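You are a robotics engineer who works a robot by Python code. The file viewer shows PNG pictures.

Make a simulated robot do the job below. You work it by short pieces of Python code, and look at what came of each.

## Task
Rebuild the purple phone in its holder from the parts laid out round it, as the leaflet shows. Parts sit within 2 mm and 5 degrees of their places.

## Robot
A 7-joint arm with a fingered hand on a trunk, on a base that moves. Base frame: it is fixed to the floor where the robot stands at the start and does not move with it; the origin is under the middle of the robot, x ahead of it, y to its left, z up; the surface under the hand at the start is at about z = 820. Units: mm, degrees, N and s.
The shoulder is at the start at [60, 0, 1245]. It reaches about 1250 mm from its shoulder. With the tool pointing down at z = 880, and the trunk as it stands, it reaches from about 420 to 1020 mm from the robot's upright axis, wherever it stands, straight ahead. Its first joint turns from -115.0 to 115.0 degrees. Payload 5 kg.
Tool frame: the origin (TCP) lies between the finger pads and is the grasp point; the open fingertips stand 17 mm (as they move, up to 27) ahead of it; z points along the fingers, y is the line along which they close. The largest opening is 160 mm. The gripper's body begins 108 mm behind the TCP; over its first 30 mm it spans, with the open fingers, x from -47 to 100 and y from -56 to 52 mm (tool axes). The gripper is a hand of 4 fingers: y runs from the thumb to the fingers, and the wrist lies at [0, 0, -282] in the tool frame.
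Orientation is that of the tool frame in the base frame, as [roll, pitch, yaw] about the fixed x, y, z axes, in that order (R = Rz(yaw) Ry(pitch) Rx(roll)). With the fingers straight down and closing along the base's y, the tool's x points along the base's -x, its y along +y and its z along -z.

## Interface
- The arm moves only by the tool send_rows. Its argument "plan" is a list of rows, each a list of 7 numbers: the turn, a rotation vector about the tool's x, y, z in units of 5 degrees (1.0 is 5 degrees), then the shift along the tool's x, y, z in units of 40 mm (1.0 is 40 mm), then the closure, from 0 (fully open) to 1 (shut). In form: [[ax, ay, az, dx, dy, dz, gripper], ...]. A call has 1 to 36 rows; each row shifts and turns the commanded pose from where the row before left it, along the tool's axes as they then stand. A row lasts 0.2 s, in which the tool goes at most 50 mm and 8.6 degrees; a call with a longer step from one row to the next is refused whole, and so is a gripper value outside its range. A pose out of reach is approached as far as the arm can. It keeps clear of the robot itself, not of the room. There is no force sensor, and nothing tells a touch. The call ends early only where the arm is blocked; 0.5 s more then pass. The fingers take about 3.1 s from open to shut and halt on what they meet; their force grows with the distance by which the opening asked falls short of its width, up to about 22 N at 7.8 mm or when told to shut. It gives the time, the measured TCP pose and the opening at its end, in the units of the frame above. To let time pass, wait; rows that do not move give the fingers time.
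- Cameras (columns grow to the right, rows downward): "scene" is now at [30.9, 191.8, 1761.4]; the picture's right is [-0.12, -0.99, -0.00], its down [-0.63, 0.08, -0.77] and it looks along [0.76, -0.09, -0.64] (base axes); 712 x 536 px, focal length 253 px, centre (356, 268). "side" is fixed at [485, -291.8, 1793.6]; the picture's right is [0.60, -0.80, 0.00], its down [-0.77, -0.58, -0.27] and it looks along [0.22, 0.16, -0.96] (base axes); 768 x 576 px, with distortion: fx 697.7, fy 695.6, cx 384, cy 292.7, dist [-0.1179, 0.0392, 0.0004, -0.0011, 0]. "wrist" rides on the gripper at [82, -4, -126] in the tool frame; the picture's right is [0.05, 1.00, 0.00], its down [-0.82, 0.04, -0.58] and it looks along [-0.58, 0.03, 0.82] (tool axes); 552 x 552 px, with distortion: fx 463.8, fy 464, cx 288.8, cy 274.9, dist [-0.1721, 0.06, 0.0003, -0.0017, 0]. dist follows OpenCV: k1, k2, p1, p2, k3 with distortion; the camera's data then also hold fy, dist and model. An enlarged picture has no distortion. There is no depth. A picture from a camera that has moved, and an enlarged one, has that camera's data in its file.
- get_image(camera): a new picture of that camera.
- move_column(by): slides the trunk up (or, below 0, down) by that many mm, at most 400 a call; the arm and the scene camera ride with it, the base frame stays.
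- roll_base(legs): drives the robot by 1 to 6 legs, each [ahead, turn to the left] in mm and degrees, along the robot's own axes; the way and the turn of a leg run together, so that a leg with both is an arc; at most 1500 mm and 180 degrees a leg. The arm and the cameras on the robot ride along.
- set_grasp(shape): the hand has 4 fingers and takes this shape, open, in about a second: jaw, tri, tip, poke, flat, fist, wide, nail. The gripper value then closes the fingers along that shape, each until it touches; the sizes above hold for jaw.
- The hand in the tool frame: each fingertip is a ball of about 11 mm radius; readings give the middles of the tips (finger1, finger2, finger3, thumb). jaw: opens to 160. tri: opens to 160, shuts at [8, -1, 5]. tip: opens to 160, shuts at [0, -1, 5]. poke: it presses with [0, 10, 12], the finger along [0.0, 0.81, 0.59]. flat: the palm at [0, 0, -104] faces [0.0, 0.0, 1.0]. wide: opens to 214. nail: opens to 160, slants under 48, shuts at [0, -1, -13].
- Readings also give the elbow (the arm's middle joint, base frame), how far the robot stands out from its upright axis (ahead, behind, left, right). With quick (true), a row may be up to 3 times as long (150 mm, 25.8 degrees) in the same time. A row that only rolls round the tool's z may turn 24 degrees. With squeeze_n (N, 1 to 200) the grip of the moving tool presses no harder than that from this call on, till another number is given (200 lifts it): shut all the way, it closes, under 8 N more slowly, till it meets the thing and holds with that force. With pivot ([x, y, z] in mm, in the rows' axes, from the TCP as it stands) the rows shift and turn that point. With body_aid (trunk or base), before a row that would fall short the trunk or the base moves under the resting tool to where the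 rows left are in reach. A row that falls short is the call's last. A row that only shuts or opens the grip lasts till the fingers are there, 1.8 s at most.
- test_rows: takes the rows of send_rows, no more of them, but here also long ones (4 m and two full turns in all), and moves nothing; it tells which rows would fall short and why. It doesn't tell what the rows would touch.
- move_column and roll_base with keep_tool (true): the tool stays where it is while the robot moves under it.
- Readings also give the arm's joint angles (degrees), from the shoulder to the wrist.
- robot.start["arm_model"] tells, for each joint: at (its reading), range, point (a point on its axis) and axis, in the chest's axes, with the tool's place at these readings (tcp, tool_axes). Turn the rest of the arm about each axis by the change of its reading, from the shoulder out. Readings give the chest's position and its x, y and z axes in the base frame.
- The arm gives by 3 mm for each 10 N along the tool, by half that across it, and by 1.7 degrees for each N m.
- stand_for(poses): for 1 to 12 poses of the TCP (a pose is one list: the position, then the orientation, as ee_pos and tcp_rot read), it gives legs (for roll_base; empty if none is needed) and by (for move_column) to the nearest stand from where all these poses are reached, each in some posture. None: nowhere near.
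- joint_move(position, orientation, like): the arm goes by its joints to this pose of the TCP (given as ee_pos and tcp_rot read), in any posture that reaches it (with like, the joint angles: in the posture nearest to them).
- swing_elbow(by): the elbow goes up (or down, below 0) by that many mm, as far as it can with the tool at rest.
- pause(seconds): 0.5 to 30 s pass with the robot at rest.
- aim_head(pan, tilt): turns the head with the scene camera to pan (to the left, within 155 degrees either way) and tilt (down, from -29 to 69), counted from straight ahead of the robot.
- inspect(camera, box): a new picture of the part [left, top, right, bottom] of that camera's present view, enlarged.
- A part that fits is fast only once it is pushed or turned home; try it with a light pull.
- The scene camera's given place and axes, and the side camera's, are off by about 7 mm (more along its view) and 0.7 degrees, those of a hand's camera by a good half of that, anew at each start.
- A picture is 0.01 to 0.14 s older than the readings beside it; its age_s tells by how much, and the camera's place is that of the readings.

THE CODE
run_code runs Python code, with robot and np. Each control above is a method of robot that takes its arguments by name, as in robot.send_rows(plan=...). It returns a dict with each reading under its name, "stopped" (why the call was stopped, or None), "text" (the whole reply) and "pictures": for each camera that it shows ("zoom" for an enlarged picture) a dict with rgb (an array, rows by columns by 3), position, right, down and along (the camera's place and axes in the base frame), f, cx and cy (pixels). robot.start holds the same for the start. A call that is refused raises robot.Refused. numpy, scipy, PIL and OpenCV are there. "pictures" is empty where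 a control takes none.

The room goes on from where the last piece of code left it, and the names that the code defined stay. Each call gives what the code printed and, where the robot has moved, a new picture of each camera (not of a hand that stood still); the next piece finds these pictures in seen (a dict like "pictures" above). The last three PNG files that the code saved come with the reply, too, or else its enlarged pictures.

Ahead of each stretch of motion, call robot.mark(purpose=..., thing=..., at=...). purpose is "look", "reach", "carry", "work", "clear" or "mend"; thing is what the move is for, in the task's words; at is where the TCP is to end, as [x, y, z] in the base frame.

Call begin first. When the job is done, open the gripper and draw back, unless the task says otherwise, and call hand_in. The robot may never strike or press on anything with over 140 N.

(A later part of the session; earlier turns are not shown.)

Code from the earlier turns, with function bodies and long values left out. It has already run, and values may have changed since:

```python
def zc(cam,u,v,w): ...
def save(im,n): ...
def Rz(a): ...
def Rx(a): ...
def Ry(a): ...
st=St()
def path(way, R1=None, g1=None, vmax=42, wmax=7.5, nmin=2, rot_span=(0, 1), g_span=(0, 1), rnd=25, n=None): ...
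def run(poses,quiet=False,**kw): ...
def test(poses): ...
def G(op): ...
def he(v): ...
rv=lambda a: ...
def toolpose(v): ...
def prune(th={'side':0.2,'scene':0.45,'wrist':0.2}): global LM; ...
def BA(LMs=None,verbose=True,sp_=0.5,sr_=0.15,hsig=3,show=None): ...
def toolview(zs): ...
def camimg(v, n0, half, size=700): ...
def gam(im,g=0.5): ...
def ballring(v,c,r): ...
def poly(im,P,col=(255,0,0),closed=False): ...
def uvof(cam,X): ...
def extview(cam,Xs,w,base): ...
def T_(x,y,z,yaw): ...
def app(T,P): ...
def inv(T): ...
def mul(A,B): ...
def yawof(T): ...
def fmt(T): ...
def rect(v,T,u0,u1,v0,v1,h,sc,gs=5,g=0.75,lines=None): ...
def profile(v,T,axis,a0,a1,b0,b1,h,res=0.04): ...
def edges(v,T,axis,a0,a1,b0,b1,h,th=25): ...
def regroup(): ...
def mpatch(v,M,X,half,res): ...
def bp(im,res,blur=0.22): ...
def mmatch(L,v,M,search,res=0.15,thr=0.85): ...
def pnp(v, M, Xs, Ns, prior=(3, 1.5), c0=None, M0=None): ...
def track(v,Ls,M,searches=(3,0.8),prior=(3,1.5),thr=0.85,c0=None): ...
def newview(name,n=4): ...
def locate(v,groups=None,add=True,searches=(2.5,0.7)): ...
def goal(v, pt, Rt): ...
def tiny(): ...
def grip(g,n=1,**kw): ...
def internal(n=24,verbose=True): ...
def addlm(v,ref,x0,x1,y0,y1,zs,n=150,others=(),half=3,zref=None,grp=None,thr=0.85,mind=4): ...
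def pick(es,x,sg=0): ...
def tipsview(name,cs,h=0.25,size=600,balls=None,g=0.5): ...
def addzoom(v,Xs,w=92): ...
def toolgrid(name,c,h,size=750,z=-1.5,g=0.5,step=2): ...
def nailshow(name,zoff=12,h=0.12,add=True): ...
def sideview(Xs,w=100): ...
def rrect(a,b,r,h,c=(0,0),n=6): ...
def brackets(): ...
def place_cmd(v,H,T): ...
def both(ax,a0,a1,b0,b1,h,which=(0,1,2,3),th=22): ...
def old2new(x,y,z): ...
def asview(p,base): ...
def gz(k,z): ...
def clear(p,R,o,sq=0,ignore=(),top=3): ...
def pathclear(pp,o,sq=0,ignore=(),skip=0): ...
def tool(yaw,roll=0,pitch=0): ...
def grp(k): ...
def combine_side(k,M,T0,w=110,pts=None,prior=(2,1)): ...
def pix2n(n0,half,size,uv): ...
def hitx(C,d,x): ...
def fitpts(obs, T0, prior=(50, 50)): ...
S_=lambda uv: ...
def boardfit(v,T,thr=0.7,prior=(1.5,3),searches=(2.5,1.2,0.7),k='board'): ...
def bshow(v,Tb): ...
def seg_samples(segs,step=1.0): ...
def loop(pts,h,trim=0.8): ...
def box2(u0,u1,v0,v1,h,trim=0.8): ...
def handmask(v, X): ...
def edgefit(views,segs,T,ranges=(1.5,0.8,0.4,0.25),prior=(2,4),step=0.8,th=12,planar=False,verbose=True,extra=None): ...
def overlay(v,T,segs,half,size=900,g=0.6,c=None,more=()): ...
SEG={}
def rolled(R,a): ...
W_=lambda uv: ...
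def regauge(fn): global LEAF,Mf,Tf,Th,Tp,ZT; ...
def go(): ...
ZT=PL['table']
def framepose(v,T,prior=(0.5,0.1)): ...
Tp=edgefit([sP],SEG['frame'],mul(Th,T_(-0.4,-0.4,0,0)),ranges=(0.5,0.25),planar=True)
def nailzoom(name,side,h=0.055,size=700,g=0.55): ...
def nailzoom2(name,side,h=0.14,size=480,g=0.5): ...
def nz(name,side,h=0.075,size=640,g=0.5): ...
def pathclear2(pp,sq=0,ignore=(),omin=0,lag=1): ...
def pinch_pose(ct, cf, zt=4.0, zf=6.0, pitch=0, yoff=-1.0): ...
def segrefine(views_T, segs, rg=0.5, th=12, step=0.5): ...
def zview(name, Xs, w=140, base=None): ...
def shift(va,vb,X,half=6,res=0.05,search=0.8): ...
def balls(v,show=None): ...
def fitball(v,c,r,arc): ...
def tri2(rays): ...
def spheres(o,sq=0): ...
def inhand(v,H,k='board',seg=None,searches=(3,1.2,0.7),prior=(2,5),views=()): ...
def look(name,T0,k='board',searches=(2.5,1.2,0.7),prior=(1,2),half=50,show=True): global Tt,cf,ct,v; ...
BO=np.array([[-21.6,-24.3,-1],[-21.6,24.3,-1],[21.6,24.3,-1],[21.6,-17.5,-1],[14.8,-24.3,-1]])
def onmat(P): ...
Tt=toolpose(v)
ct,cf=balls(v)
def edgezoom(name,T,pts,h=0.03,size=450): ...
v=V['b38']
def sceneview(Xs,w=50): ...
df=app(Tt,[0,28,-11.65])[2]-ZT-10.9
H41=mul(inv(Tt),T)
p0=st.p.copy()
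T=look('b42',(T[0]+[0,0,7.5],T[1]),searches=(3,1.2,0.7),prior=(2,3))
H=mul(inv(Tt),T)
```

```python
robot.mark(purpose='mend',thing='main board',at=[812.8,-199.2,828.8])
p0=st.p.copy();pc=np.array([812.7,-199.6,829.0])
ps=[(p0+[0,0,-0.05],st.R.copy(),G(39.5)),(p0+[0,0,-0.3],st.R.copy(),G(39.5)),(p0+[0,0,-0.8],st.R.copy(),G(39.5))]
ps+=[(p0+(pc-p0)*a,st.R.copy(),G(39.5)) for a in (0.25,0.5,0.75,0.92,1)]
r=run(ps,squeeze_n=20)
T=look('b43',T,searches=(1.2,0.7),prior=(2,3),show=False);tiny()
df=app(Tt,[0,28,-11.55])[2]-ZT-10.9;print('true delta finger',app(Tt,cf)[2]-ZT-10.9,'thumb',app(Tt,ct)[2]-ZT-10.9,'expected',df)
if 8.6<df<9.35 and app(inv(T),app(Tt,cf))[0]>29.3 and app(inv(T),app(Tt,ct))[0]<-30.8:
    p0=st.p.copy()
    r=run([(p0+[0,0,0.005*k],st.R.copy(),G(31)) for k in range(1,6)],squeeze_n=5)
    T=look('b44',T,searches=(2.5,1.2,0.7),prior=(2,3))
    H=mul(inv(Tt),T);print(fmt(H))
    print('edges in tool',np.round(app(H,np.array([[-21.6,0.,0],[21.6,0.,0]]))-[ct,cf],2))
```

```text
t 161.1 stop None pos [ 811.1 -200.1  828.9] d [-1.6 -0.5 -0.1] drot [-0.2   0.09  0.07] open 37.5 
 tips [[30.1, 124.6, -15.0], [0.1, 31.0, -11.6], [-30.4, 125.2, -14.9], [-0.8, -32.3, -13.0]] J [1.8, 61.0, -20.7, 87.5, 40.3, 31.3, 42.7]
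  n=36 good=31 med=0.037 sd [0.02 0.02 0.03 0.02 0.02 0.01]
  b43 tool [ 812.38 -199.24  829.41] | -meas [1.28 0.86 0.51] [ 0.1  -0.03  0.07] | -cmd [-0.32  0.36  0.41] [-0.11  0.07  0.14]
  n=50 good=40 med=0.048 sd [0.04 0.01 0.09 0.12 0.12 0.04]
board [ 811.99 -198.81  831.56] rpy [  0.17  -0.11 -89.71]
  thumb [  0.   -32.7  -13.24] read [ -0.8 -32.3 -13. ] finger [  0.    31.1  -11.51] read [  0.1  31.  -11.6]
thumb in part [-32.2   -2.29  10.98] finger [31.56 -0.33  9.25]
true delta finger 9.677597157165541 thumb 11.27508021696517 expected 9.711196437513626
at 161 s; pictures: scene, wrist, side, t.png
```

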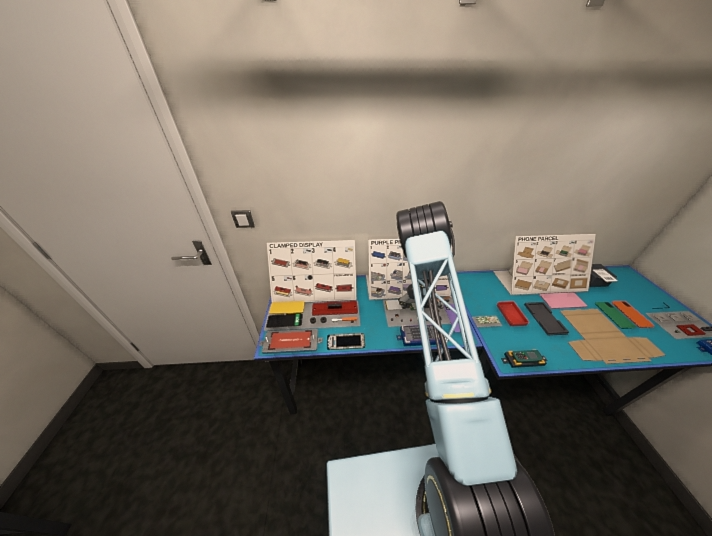

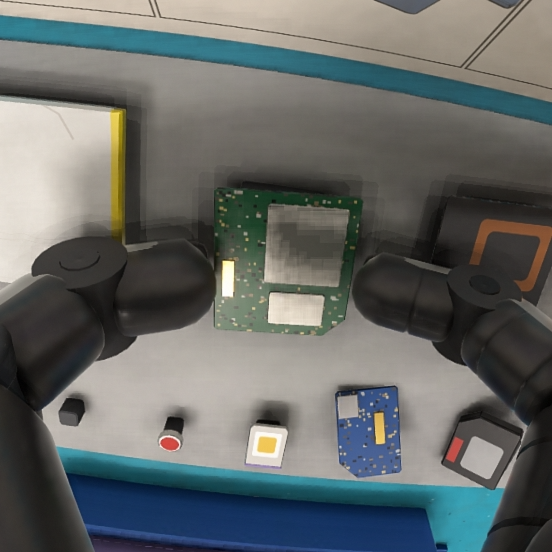

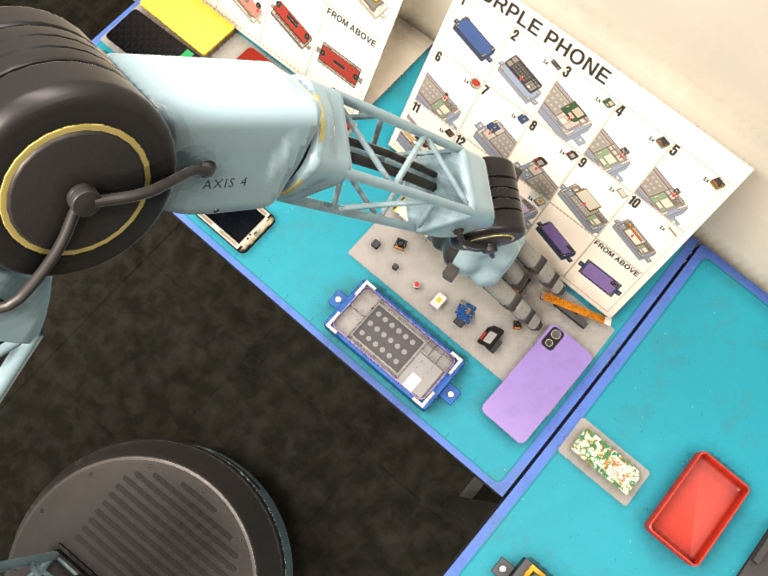

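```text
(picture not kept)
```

```python
p0=st.p.copy()
r=run([(p0+[0.3,0,-0.75],st.R.copy(),st.g)],squeeze_n=20)
T=look('b43',T,searches=(1.2,0.7),prior=(2,3),show=False);tiny()
df=app(Tt,[0,28,-11.55])[2]-ZT-10.9;print('true delta finger',app(Tt,cf)[2]-ZT-10.9,'thumb',app(Tt,ct)[2]-ZT-10.9,'expected',df)
def inhand(T):
    H=mul(inv(Tt),T);print('H',fmt(H))
    print('edges in tool',np.round(app(H,np.array([[-21.6,0.,0],[21.6,0.,0]]))-[ct,cf],2).tolist());return H
if 8.55<df<9.3:
    p0=st.p.copy()
    r=run([(p0+[0,0,0.005*k],st.R.copy(),G(31)) for k in range(1,6)],squeeze_n=5)
    T=look('b44',T,searches=(2.5,1.2,0.7),prior=(2,3));H=inhand(T)
```

```text
t 161.6 stop None pos [ 812.1 -199.   828.5] d [-0.9   0.6   0.25] drot [-0.2  -0.01  0.07] open 37.5 
 tips [[30.1, 124.6, -15.0], [0.1, 31.0, -11.6], [-30.4, 125.2, -14.9], [-0.4, -31.7, -13.3]] J [1.9, 61.1, -20.7, 87.5, 40.3, 31.3, 42.7]
  n=35 good=31 med=0.046 sd [0.02 0.02 0.03 0.02 0.02 0.01]
  b43 tool [ 812.49 -199.23  828.63] | -meas [ 0.39 -0.23  0.13] [0.09 0.04 0.08] | -cmd [-0.51  0.37  0.38] [-0.1   0.04  0.15]
  n=50 good=40 med=0.047 sd [0.04 0.01 0.09 0.12 0.12 0.04]
board [ 811.96 -198.79  831.51] rpy [  0.14  -0.16 -89.69]
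  thumb [  0.   -32.64 -13.31] read [ -0.4 -31.7 -13.3] finger [  0.    30.68 -10.38] read [  0.1  31.  -11.6]
thumb in part [-32.13  -2.16  10.34] finger [31.15 -0.06  7.36]
true delta finger 7.774222777613863 thumb 10.564636899575566 expected 8.92517366586569
t 163.2 stop None pos [ 812.1 -200.1  829.3] d [-0.9  -0.5   1.02] drot [-0.69 -0.02  0.2 ] open 35.6 
 tips [[29.8, 100.9, 2.8], [0.3, 29.3, -11.8], [-30.9, 111.0, -3.6], [0.4, -29.4, -13.9]] J [1.4, 61.1, -21.1, 87.5, 40.0, 31.2, 43.0]
  n=35 good=32 med=0.036 sd [0.02 0.02 0.03 0.02 0.02 0.01]
  b44 tool [ 812.31 -200.49  829.52] | -meas [ 0.21 -0.39  0.22] [ 0.07  0.15 -0.02] | -cmd [-0.69 -0.89  1.24] [-0.62  0.13  0.19]
  n=6 good=3 med=0.187 sd [0.67 0.08 1.43 1.22 1.04 0.19]
board [ 811.68 -197.69  831.35] rpy [   5.58   12.34 -100.04]
  thumb [  0.   -29.75 -13.47] read [  0.4 -29.4 -13.9] finger [  0.    29.54 -11.3 ] read [  0.3  29.3 -11.8]
thumb in part [-28.01  -6.32   5.96] finger [28.94  7.23 15.61]
H [-0.28 -2.8  -1.92] rpy [177.62 -11.21 103.6 ]
edges in tool [[4.7, 6.36, 7.35], [-5.26, -11.74, 13.58]]
at 163 s; pictures: scene, wrist, side, t.png, a.png, b.png
```

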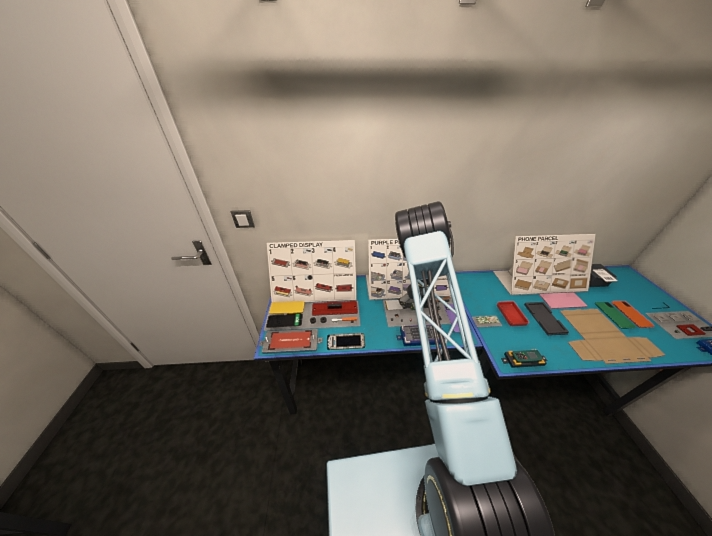

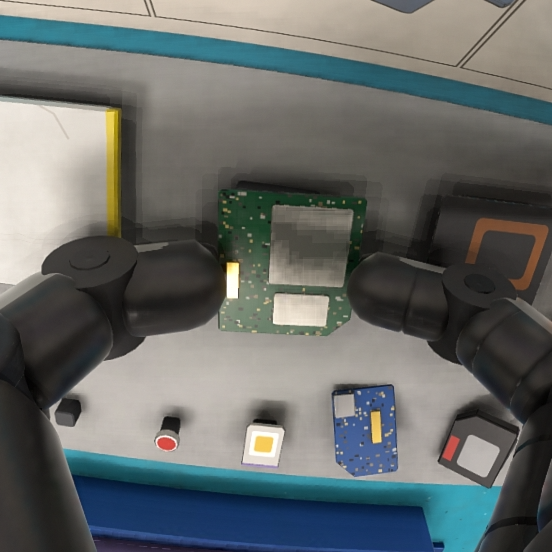

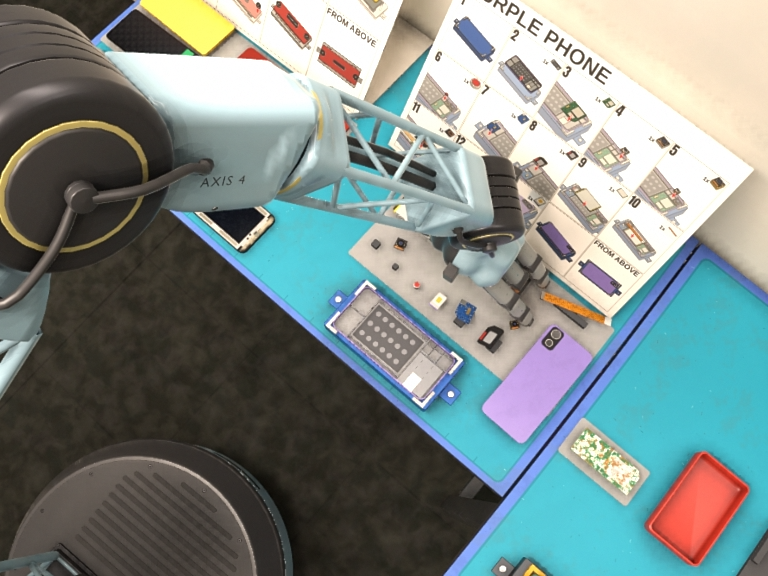

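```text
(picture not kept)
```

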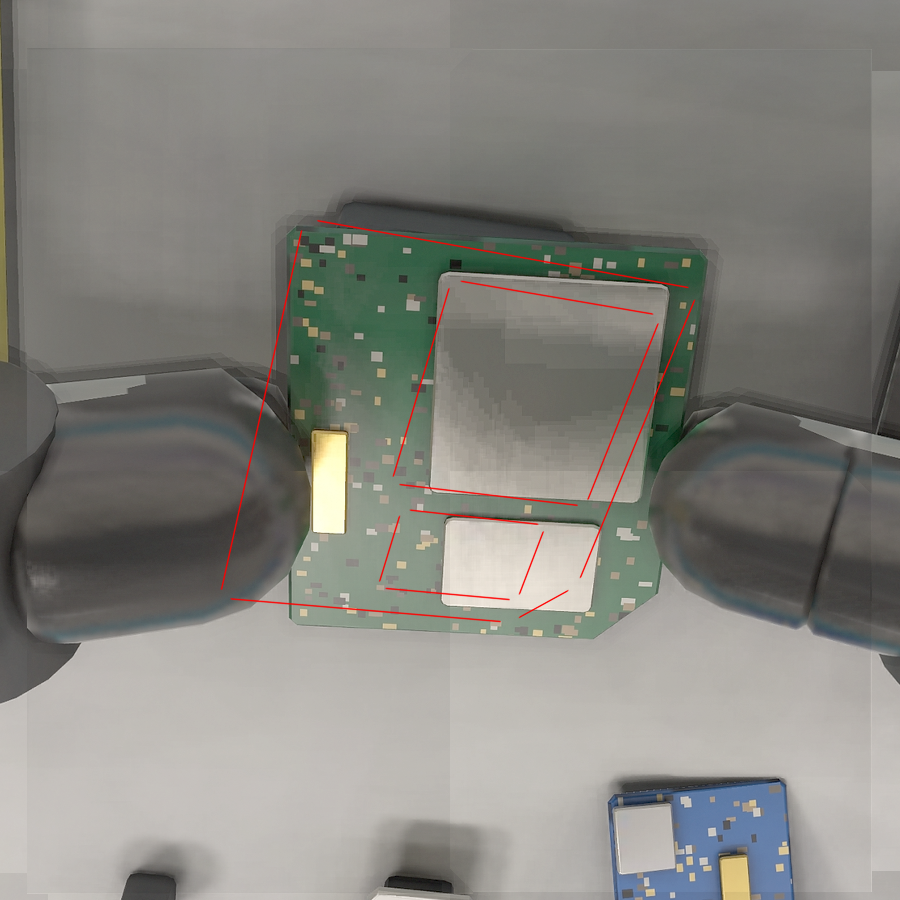

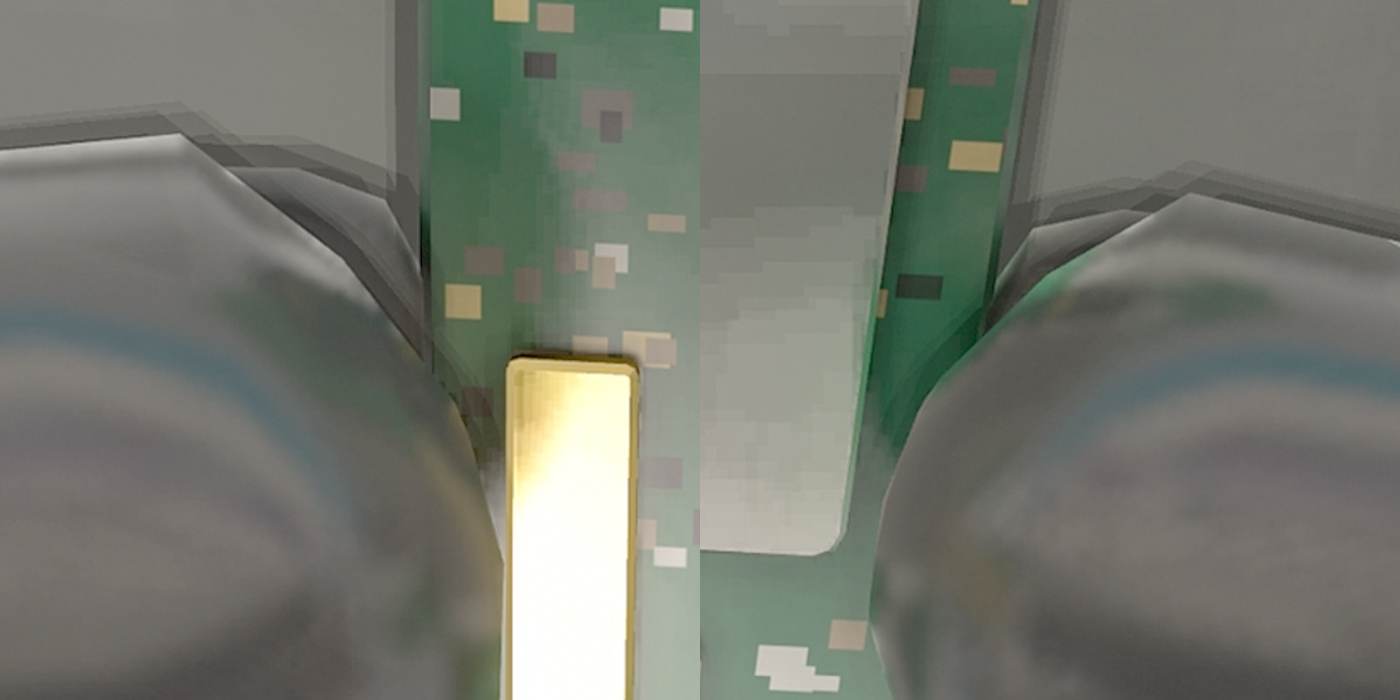

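```python
T=boardfit(v,(np.array([812,-201.6,831.8]),Rz(-88.5)),prior=(2,3),thr=0.6);print(fmt(T));H=inhand(T)
save(overlay(v,T,SEG['board'],45,700),'a.png')
```

```text
n=46 good=36 med=0.058 sd [0.05 0.01 0.1  0.12 0.12 0.04]
[ 811.95 -201.44  832.18] rpy [  0.39  -0.33 -89.02]
H [-0.03  0.96 -2.68] rpy [172.53  -0.16  90.94]
edges in tool [[0.33, 9.12, 10.72], [-0.38, -6.98, 8.68]]
at 163 s; pictures: a.png
```

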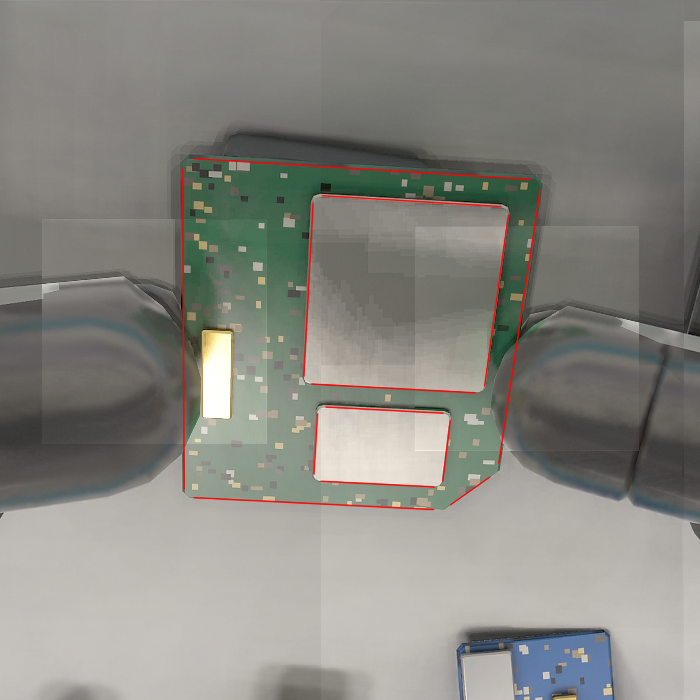

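```python
robot.mark(purpose='carry',thing='main board',at=[812.7,-199.6,839])
p0=st.p.copy()
r=run([(p0+[0,0,d],st.R.copy(),st.g) for d in (1,3,6,9,11,12)])
v=newview('b45');locate(v);Tt=toolpose(v);ct,cf=balls(v)
T=boardfit(v,mul(Tt,H),prior=(2,3),thr=0.6,searches=(3,1.2,0.7));print(fmt(T));H=inhand(T)
save(overlay(v,T,SEG['board'],45,700),'a.png')
```

```text
t 164.6 stop None pos [ 813.5 -198.6  839. ] d [ 0.5   1.   -1.27] drot [-0.3  -0.01  0.06] open 35.6 
 tips [[30.5, 99.7, 1.7], [0.3, 29.3, -11.8], [-30.2, 102.0, 1.0], [0.4, -29.4, -13.9]] J [1.5, 60.1, -21.1, 87.8, 39.9, 31.9, 43.1]
  n=36 good=32 med=0.032 sd [0.02 0.02 0.04 0.02 0.02 0.01]
  b45 tool [ 812.84 -199.2   839.83] | -meas [-0.66 -0.6   0.83] [0.14 0.03 0.08] | -cmd [-0.16  0.4  -0.45] [-0.15  0.02  0.14]
  thumb [  0.   -29.72 -13.28] read [  0.4 -29.4 -13.9] finger [  0.    29.52 -11.32] read [  0.3  29.3 -11.8]
  n=46 good=37 med=0.052 sd [0.05 0.01 0.1  0.13 0.13 0.04]
[ 812.45 -200.14  842.4 ] rpy [  0.5    0.09 -89.15]
H [-0.06  0.93 -2.61] rpy [172.53  -0.1   91.01]
edges in tool [[0.32, 9.06, 10.63], [-0.44, -6.99, 8.75]]
at 165 s; pictures: scene, wrist, side, a.png
```

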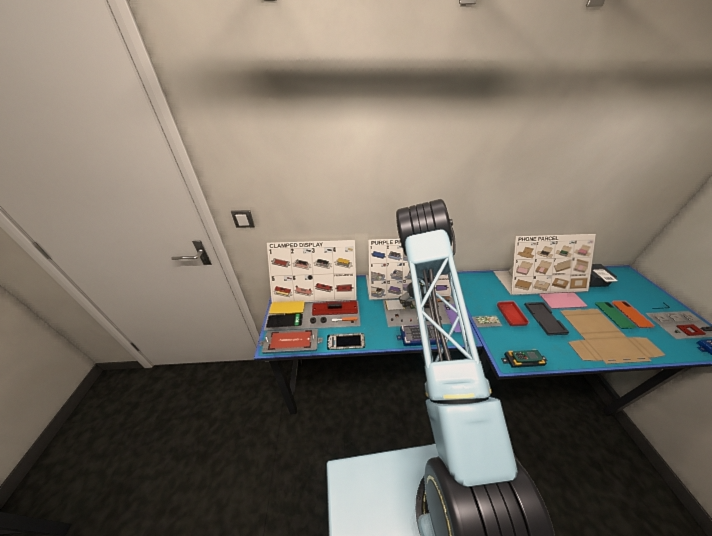

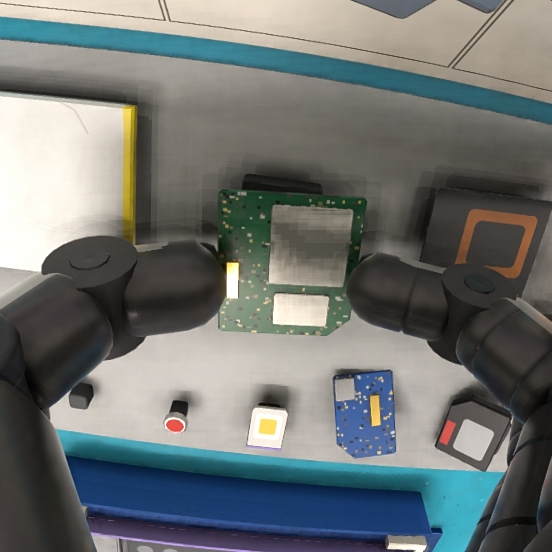

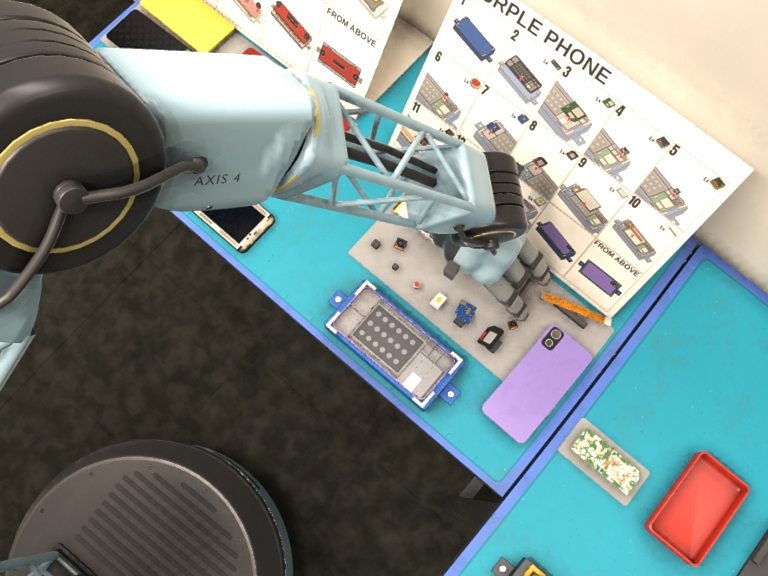

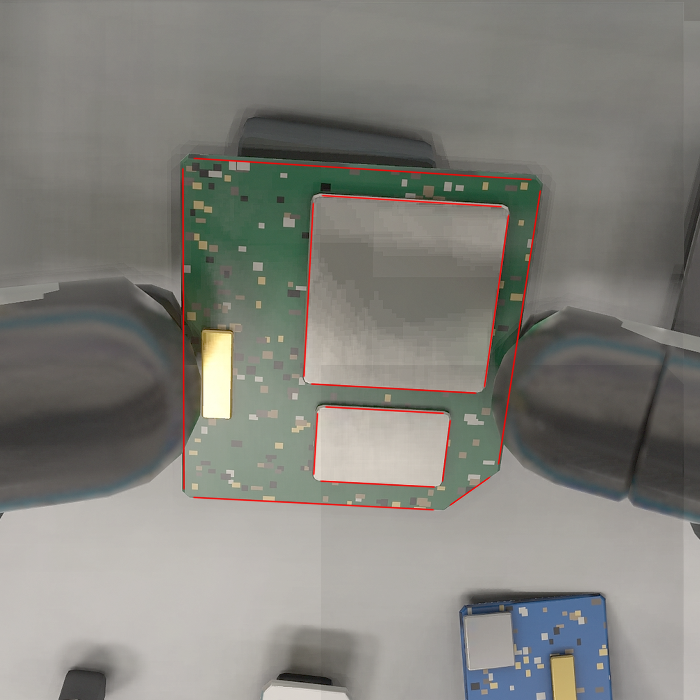

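```python
def local(u,v_,h,ru=0,rv_=0,yaw=0):
    # pose in the phone frame: ru = rise toward +u, rv_ = rise toward +v, in degrees
    return (np.array([u,v_,h],float),Rz(yaw)@Ry(-ru)@Rx(rv_))
Lg=local(58.25,-11.4,10.5,3.4,-5.5)
Tgoal=mul(Tp,Lg);Tt_g=mul(Tgoal,inv(H))
print('tool in phone',fmt(mul(inv(Tp),Tt_g)))
print('corners',np.round(app(Lg,BO-[0,0,1.3]),1).tolist())
for nm,P_ in (('fnail',[[6,22.5,-0.85],[-6,22.5,-0.85],[0,29.5,-0.3]]),('tnail',[[6,-20.7,-1],[-6,-20.7,-1],[0,-29.7,-0.3]])): print(nm,np.round(app(mul(inv(Tp),Tt_g),np.array(P_)),1).tolist())
pc,Rc=goal(v,Tt_g[0]+[0,0,4.0],Tt_g[1]);print(pc)
pp=path([[806,-201,868],[735,-222,874],[pc[0]+8,pc[1]+2,872],pc],R1=Rc,vmax=22,rot_span=(0.15,0.85),rnd=18)
pathclear2(pp,sq=5,omin=35.5,ignore=('board','stB','flex'));test(pp)
robot.mark(purpose='carry',thing='main board',at=list(Tt_g[0]))
r=run(pp)
v=newview('b46');locate(v);Tt=toolpose(v);ct,cf=balls(v)
T=boardfit(v,mul(Tt,H),prior=(2,3),thr=0.6,searches=(2,1.2,0.7));H=inhand(T)
Tp2=framepose(v,Tp);print('frame',fmt(Tp2),'board in frame',fmt(mul(inv(Tp2),T)))
save(overlay(v,T,SEG['board'],45,900,more=[(Tp2,SEG['frame'])]),'a.png')
```

```text
tool in phone [ 57.48 -11.27   7.84] rpy [176.46  -1.91  91.12]
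corners [[36.7, -35.8, 9.3], [37.0, 12.6, 4.6], [80.1, 12.6, 7.2], [79.8, -29.0, 11.2], [73.0, -35.8, 11.4]]
fnail [[79.8, -4.9, 10.3], [80.0, -16.9, 9.9], [86.9, -10.8, 10.0]]
tnail [[36.6, -5.7, 7.8], [36.9, -17.7, 7.4], [27.8, -11.8, 6.3]]
[ 627.80808585 -242.58200276  858.47373235]
path min [((-0.0, 'spare', 'cam2'), 0), ((2.1, 'ttip', 'frame'), 14), ((4.4, 'ttip', 'frame'), 13), ((6.4, 'spare', 'cam2'), 1)] rows 15
every row is in reach
fingertips at the last pose, as now bent (base frame): [[652.0, -344.0, 863.0], [625.0, -271.0, 872.0], [592.0, -343.0, 862.0], [628.0, -213.0, 871.0]]
t 168.0 stop None pos [ 627.9 -241.8  858. ] d [ 0.09  0.78 -0.47] drot [ 0.18 -0.09  0.28] open 35.6 
 tips [[30.5, 99.7, 1.7], [0.3, 29.3, -11.8], [-29.6, 98.9, 1.5], [0.4, -29.4, -13.9]] J [3.8, 49.8, -22.7, 111.7, 40.4, 23.0, 36.6]
  n=12 good=9 med=0.089 sd [0.09 0.06 0.2  0.07 0.09 0.04]
  b46 tool [ 627.46 -241.39  858.13] | -meas [-0.44  0.41  0.13] [-0.11 -0.12 -0.1 ] | -cmd [-0.35  1.19 -0.34] [ 0.07 -0.21  0.18]
  thumb [  0.   -29.54 -14.09] read [  0.4 -29.4 -13.9] finger [  0.    29.46 -11.43] read [  0.3  29.3 -11.8]
  n=46 good=37 med=0.048 sd [0.06 0.01 0.09 0.12 0.13 0.05]
H [-0.18  0.92 -2.41] rpy [172.35   0.11  90.84]
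edges in tool [[0.14, 8.86, 11.73], [-0.49, -6.94, 8.98]]
  n=24 good=23 med=0.026 sd [0.04 0.04 0.09 0.07 0.07 0.03]
frame [ 642.65 -185.82  845.35] rpy [  0.12  -0.11 -93.89] board in frame [ 57.29 -11.6   15.15] rpy [-5.6  -3.27  0.24]
at 168 s; pictures: scene, wrist, side, a.png
```

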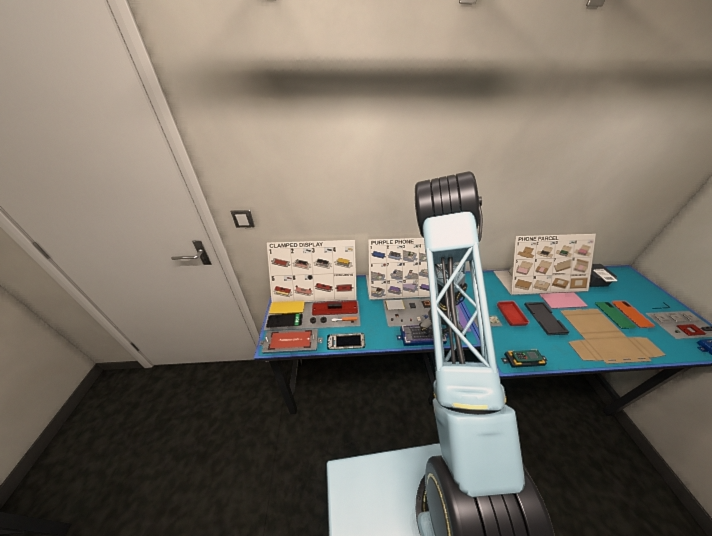

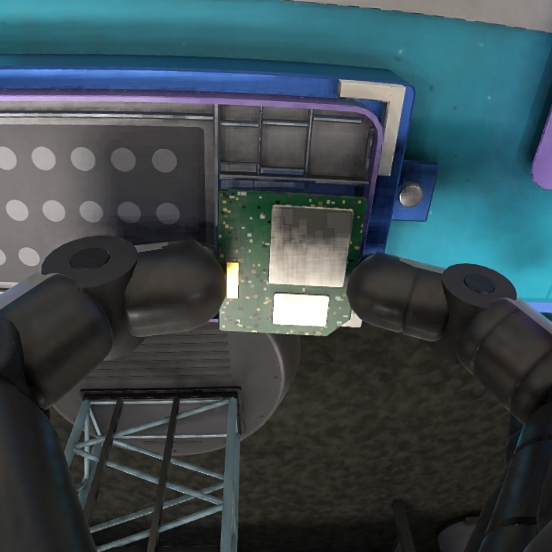

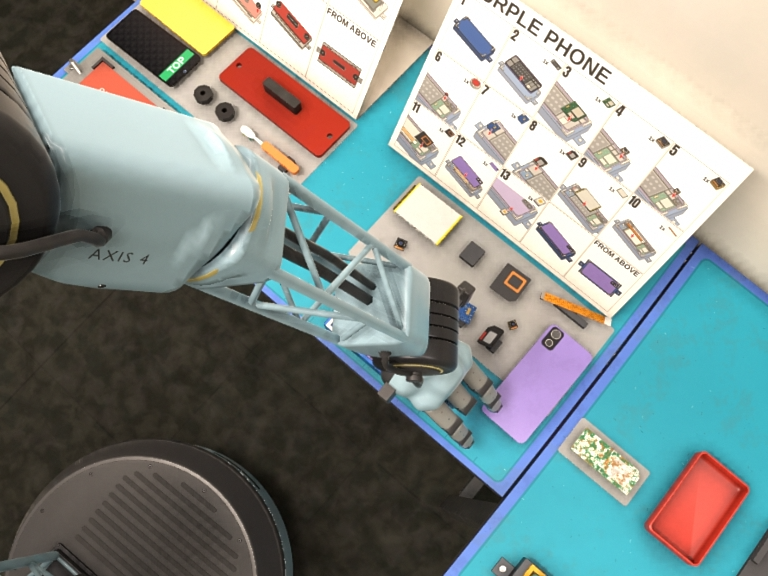

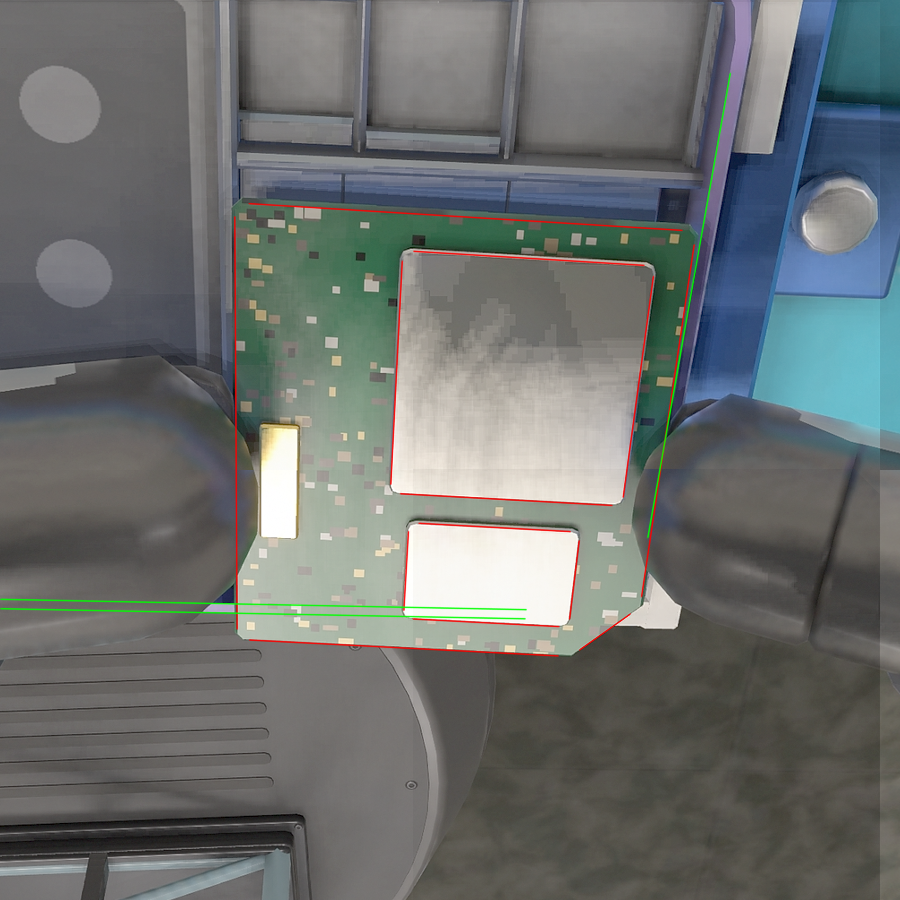

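```python
def vlook(name,Hk,k='board',half=45,fr=True,show=True):
    # view with a held part: returns the part in the phone frame
    global v,Tt,ct,cf,T,H,Tp2
    v=newview(name);locate(v,add=False);Tt=toolpose(v);ct,cf=balls(v)
    T=boardfit(v,mul(Tt,Hk),prior=(2,3),thr=0.6,searches=(2,1.2,0.7),k=k);H=mul(inv(Tt),T);print('H',fmt(H))
    Tp2=framepose(v,Tp);L=mul(inv(Tp2),T);print('frame',fmt(Tp2),k,'in frame',fmt(L))
    if show: save(overlay(v,T,SEG[k],half,900,more=[(Tp2,SEG['frame'])]),'a.png')
    return L
L=mul(inv(Tp2),T)
d=Tp2[1]@(np.array([58.1,-11.4,11.4])-L[0]);print(d)
p0=st.p.copy()
r=run([(p0+d*[a,a,b],st.R.copy(),st.g) for a,b in ((0.6,0.15),(1,0.45),(1,0.8),(1,1))])
L=vlook('b47',H)
```

```text
[ 0.14866106 -0.82895434 -3.7458613 ]
t 168.9 stop None pos [ 626.6 -242.2  855.6] d [-1.36  1.21  0.87] drot [0.18 0.01 0.38] open 35.6 
 tips [[30.5, 99.7, 1.7], [0.3, 29.3, -11.8], [-29.6, 98.9, 1.5], [0.4, -29.4, -13.9]] J [4.1, 50.1, -22.5, 111.5, 40.5, 22.8, 36.4]
  n=13 good=9 med=0.089 sd [0.08 0.05 0.2  0.08 0.09 0.04]
  b47 tool [ 627.55 -242.46  855.54] | -meas [ 0.95 -0.26 -0.06] [ 0.02 -0.05 -0.23] | -cmd [-0.41  0.95  0.82] [ 0.2  -0.04  0.15]
  thumb [  0.   -29.78 -13.53] read [  0.4 -29.4 -13.9] finger [  0.    29.47 -11.49] read [  0.3  29.3 -11.8]
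  n=47 good=37 med=0.048 sd [0.06 0.01 0.09 0.12 0.13 0.05]
H [-0.14  0.92 -2.46] rpy [172.44   0.07  90.86]
  n=22 good=22 med=0.019 sd [0.04 0.04 0.09 0.07 0.07 0.03]
frame [ 642.87 -185.72  845.93] rpy [  0.03  -0.02 -93.93] board in frame [ 58.45 -11.6   12.1 ] rpy [-5.59 -3.2   0.23]
at 169 s; pictures: scene, wrist, side, a.png
```

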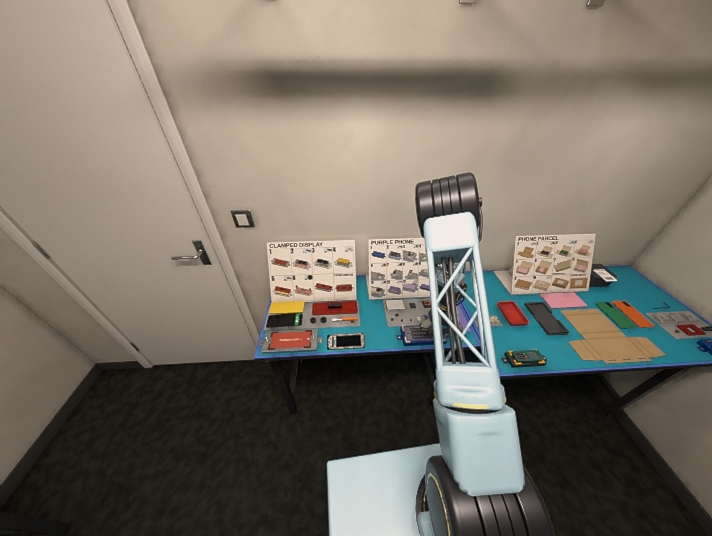

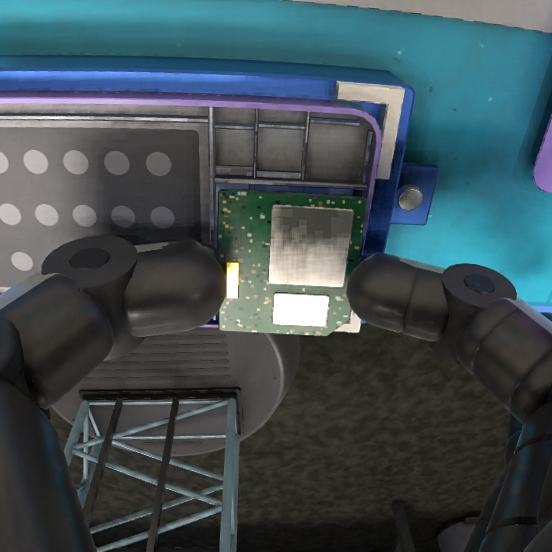

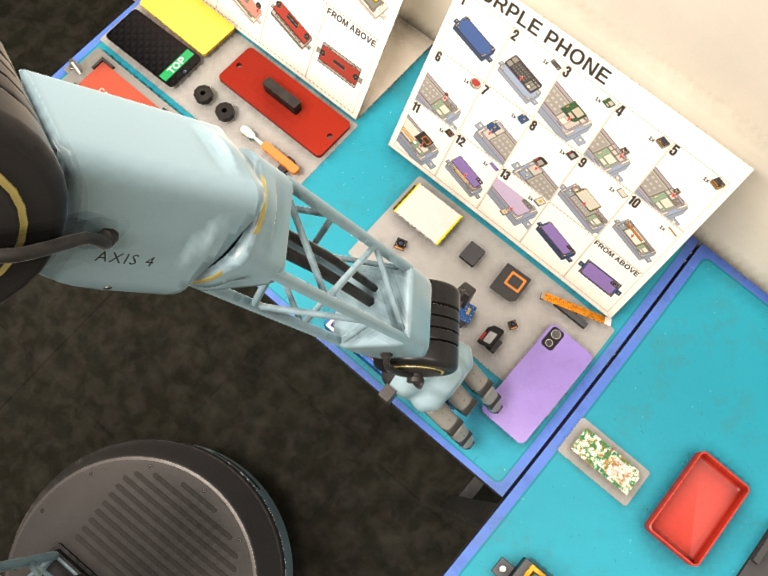

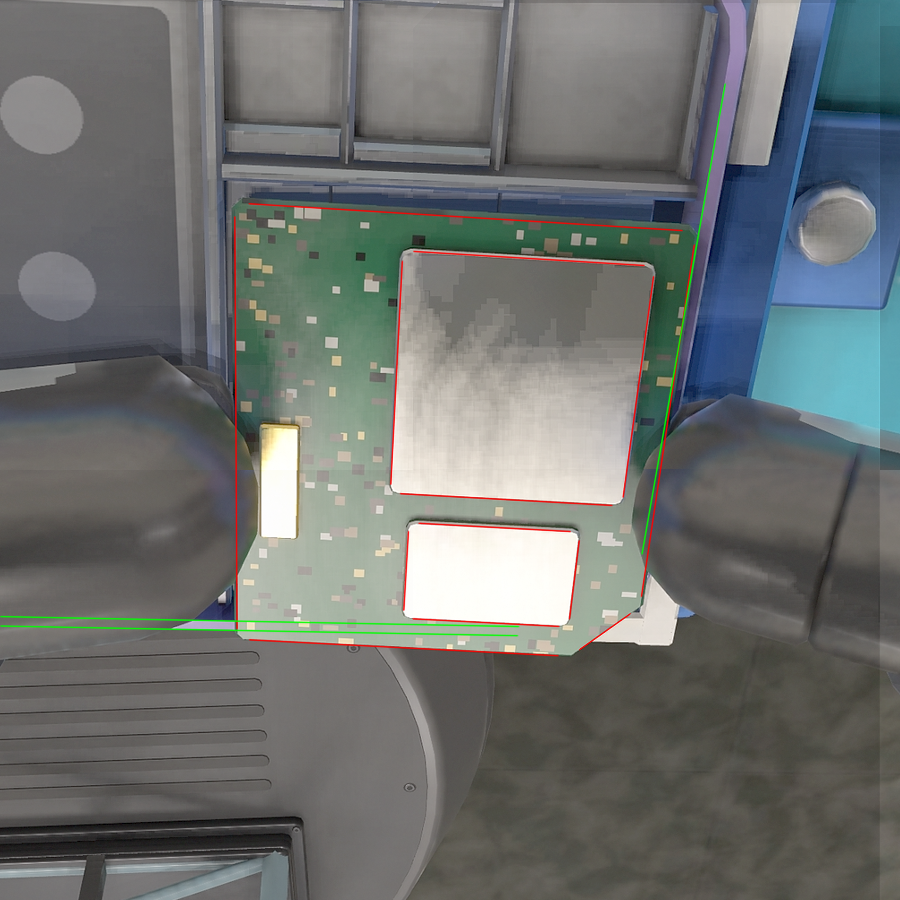

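```python
p0=st.p.copy()
r=run([(p0+[0.3,0.45,-0.3],st.R.copy(),st.g),(p0+[0.35,0.45,-0.9],st.R.copy(),st.g)])
L=vlook('b48',H)
if abs(L[0][0]-58.15)<0.35 and abs(L[0][1]+11.4)<0.45:
    robot.mark(purpose='clear',thing='main board',at=list(st.p+[0,0,12]))
    p0=st.p.copy()
    r=run([(p0+[0,0,0.005*k],st.R.copy(),G(41)) for k in range(1,5)]+[(p0+[0,0,d],st.R.copy(),G(41)) for d in (1,4,8,11,12)])
    v=newview('b49');locate(v,add=False);Tt=toolpose(v);Tp2=framepose(v,Tp)
    T=boardfit(v,mul(Tp2,local(58.2,-11.5,6.3)),prior=(2,3),thr=0.6,searches=(3,1.2,0.7));L=mul(inv(Tp2),T);print('frame',fmt(Tp2),'board in frame',fmt(L))
    save(overlay(v,T,SEG['board'],45,900,more=[(Tp2,SEG['frame'])]),'a.png')
```

```text
t 169.5 stop None pos [ 626.6 -241.4  854.9] d [-1.71  1.56  1.07] drot [0.18 0.01 0.38] open 35.6 
 tips [[30.5, 99.7, 1.7], [0.3, 29.3, -11.8], [-29.6, 98.9, 1.5], [0.4, -29.4, -13.9]] J [4.2, 50.3, -22.4, 111.5, 40.5, 22.7, 36.3]
  n=15 good=8 med=0.144 sd [0.07 0.05 0.15 0.07 0.08 0.04]
  b48 tool [ 627.55 -242.48  853.62] | -meas [ 0.95 -1.08 -1.28] [-0.08 -0.08 -0.18] | -cmd [-0.76  0.48 -0.21] [ 0.11 -0.07  0.21]
  thumb [  0.   -29.78 -13.57] read [  0.4 -29.4 -13.9] finger [  0.    29.47 -11.45] read [  0.3  29.3 -11.8]
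  n=48 good=37 med=0.056 sd [0.06 0.01 0.09 0.12 0.13 0.05]
H [-0.16  0.92 -2.43] rpy [172.41   0.07  90.86]
  n=22 good=22 med=0.021 sd [0.04 0.04 0.09 0.07 0.07 0.03]
frame [ 642.72 -185.75  845.6 ] rpy [  0.04  -0.05 -93.88] board in frame [ 58.42 -11.51  10.45] rpy [-5.59 -3.26  0.24]
t 172.2 stop None pos [ 628.  -242.4  865.6] d [-0.31  0.56 -0.23] drot [ 0.17 -0.19  0.28] open 39.7 
 tips [[30.1, 123.3, -12.9], [-1.0, 31.6, -12.3], [-30.2, 124.4, -14.9], [-0.4, -33.2, -13.8]] J [3.5, 49.3, -23.2, 111.7, 39.9, 23.6, 36.8]
  n=16 good=10 med=0.083 sd [0.05 0.04 0.14 0.06 0.06 0.02]
  b49 tool [ 628.22 -242.56  864.86] | -meas [ 0.22 -0.16 -0.74] [ 0.01  0.13 -0.  ] | -cmd [-0.08  0.4  -0.97] [ 0.18 -0.05  0.28]
  n=24 good=23 med=0.024 sd [0.04 0.04 0.09 0.07 0.07 0.03]
  n=48 good=38 med=0.054 sd [0.06 0.01 0.1  0.11 0.11 0.04]
frame [ 642.69 -185.78  845.96] rpy [ -0.01  -0.03 -93.84] board in frame [ 57.91 -11.58   6.38] rpy [ 0.07 -0.29 -0.1 ]
at 172 s; pictures: scene, wrist, side, a.png
```

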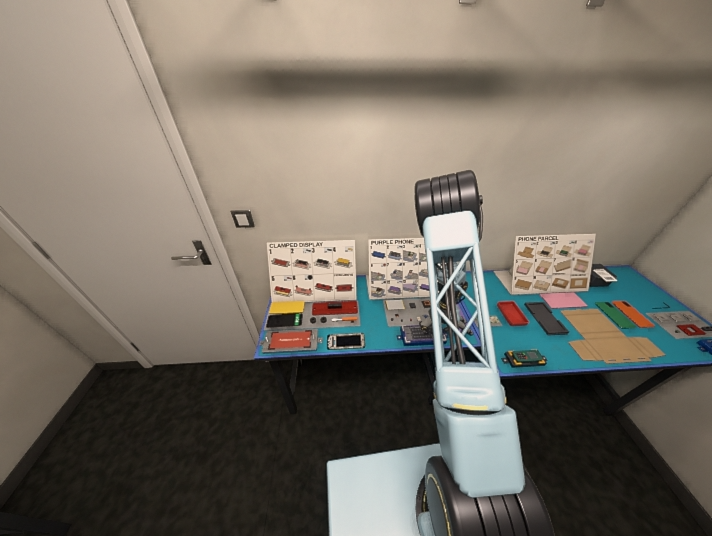

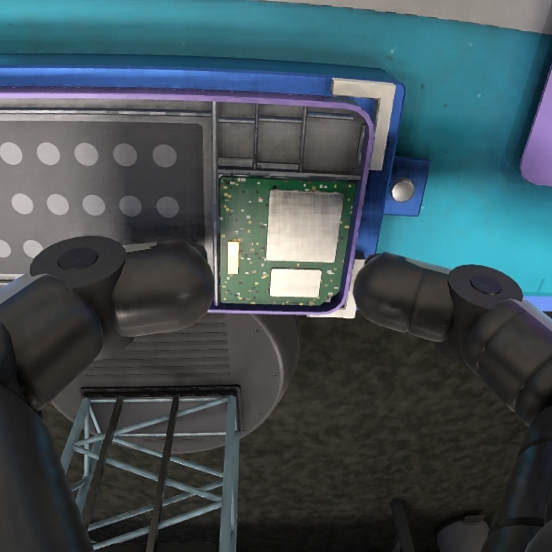

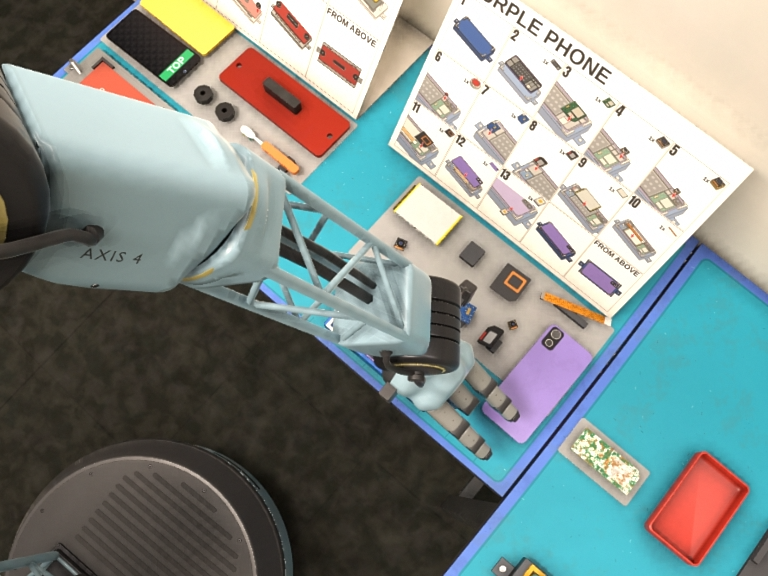

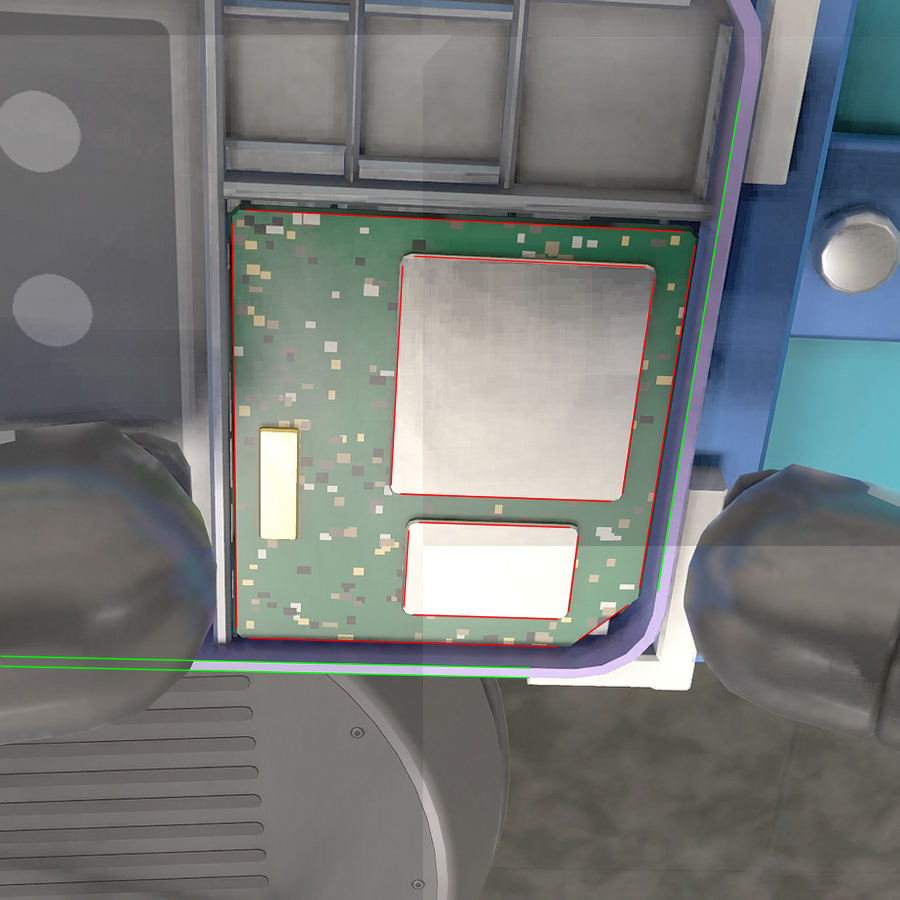

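```python
Lboard=L
sv=sideview([np.array([765,-95,825.]),np.array([770,-310,825.]),np.array([738,-170,830.])],70)
a=gam(sv.ortho(735,800,-135,-60,ZT+6.5,9),0.8);b=gam(sv.ortho(735,800,-345,-270,ZT+6.5,9),0.8)
save(np.hstack([a,b]),'a.png')
z1=zc('side',625,165,150)['rgb'];z2=zc('side',475,115,150)['rgb']
save(np.hstack([z1,z2]),'b.png')
```

```text
at 172 s; pictures: a.png, b.png
```

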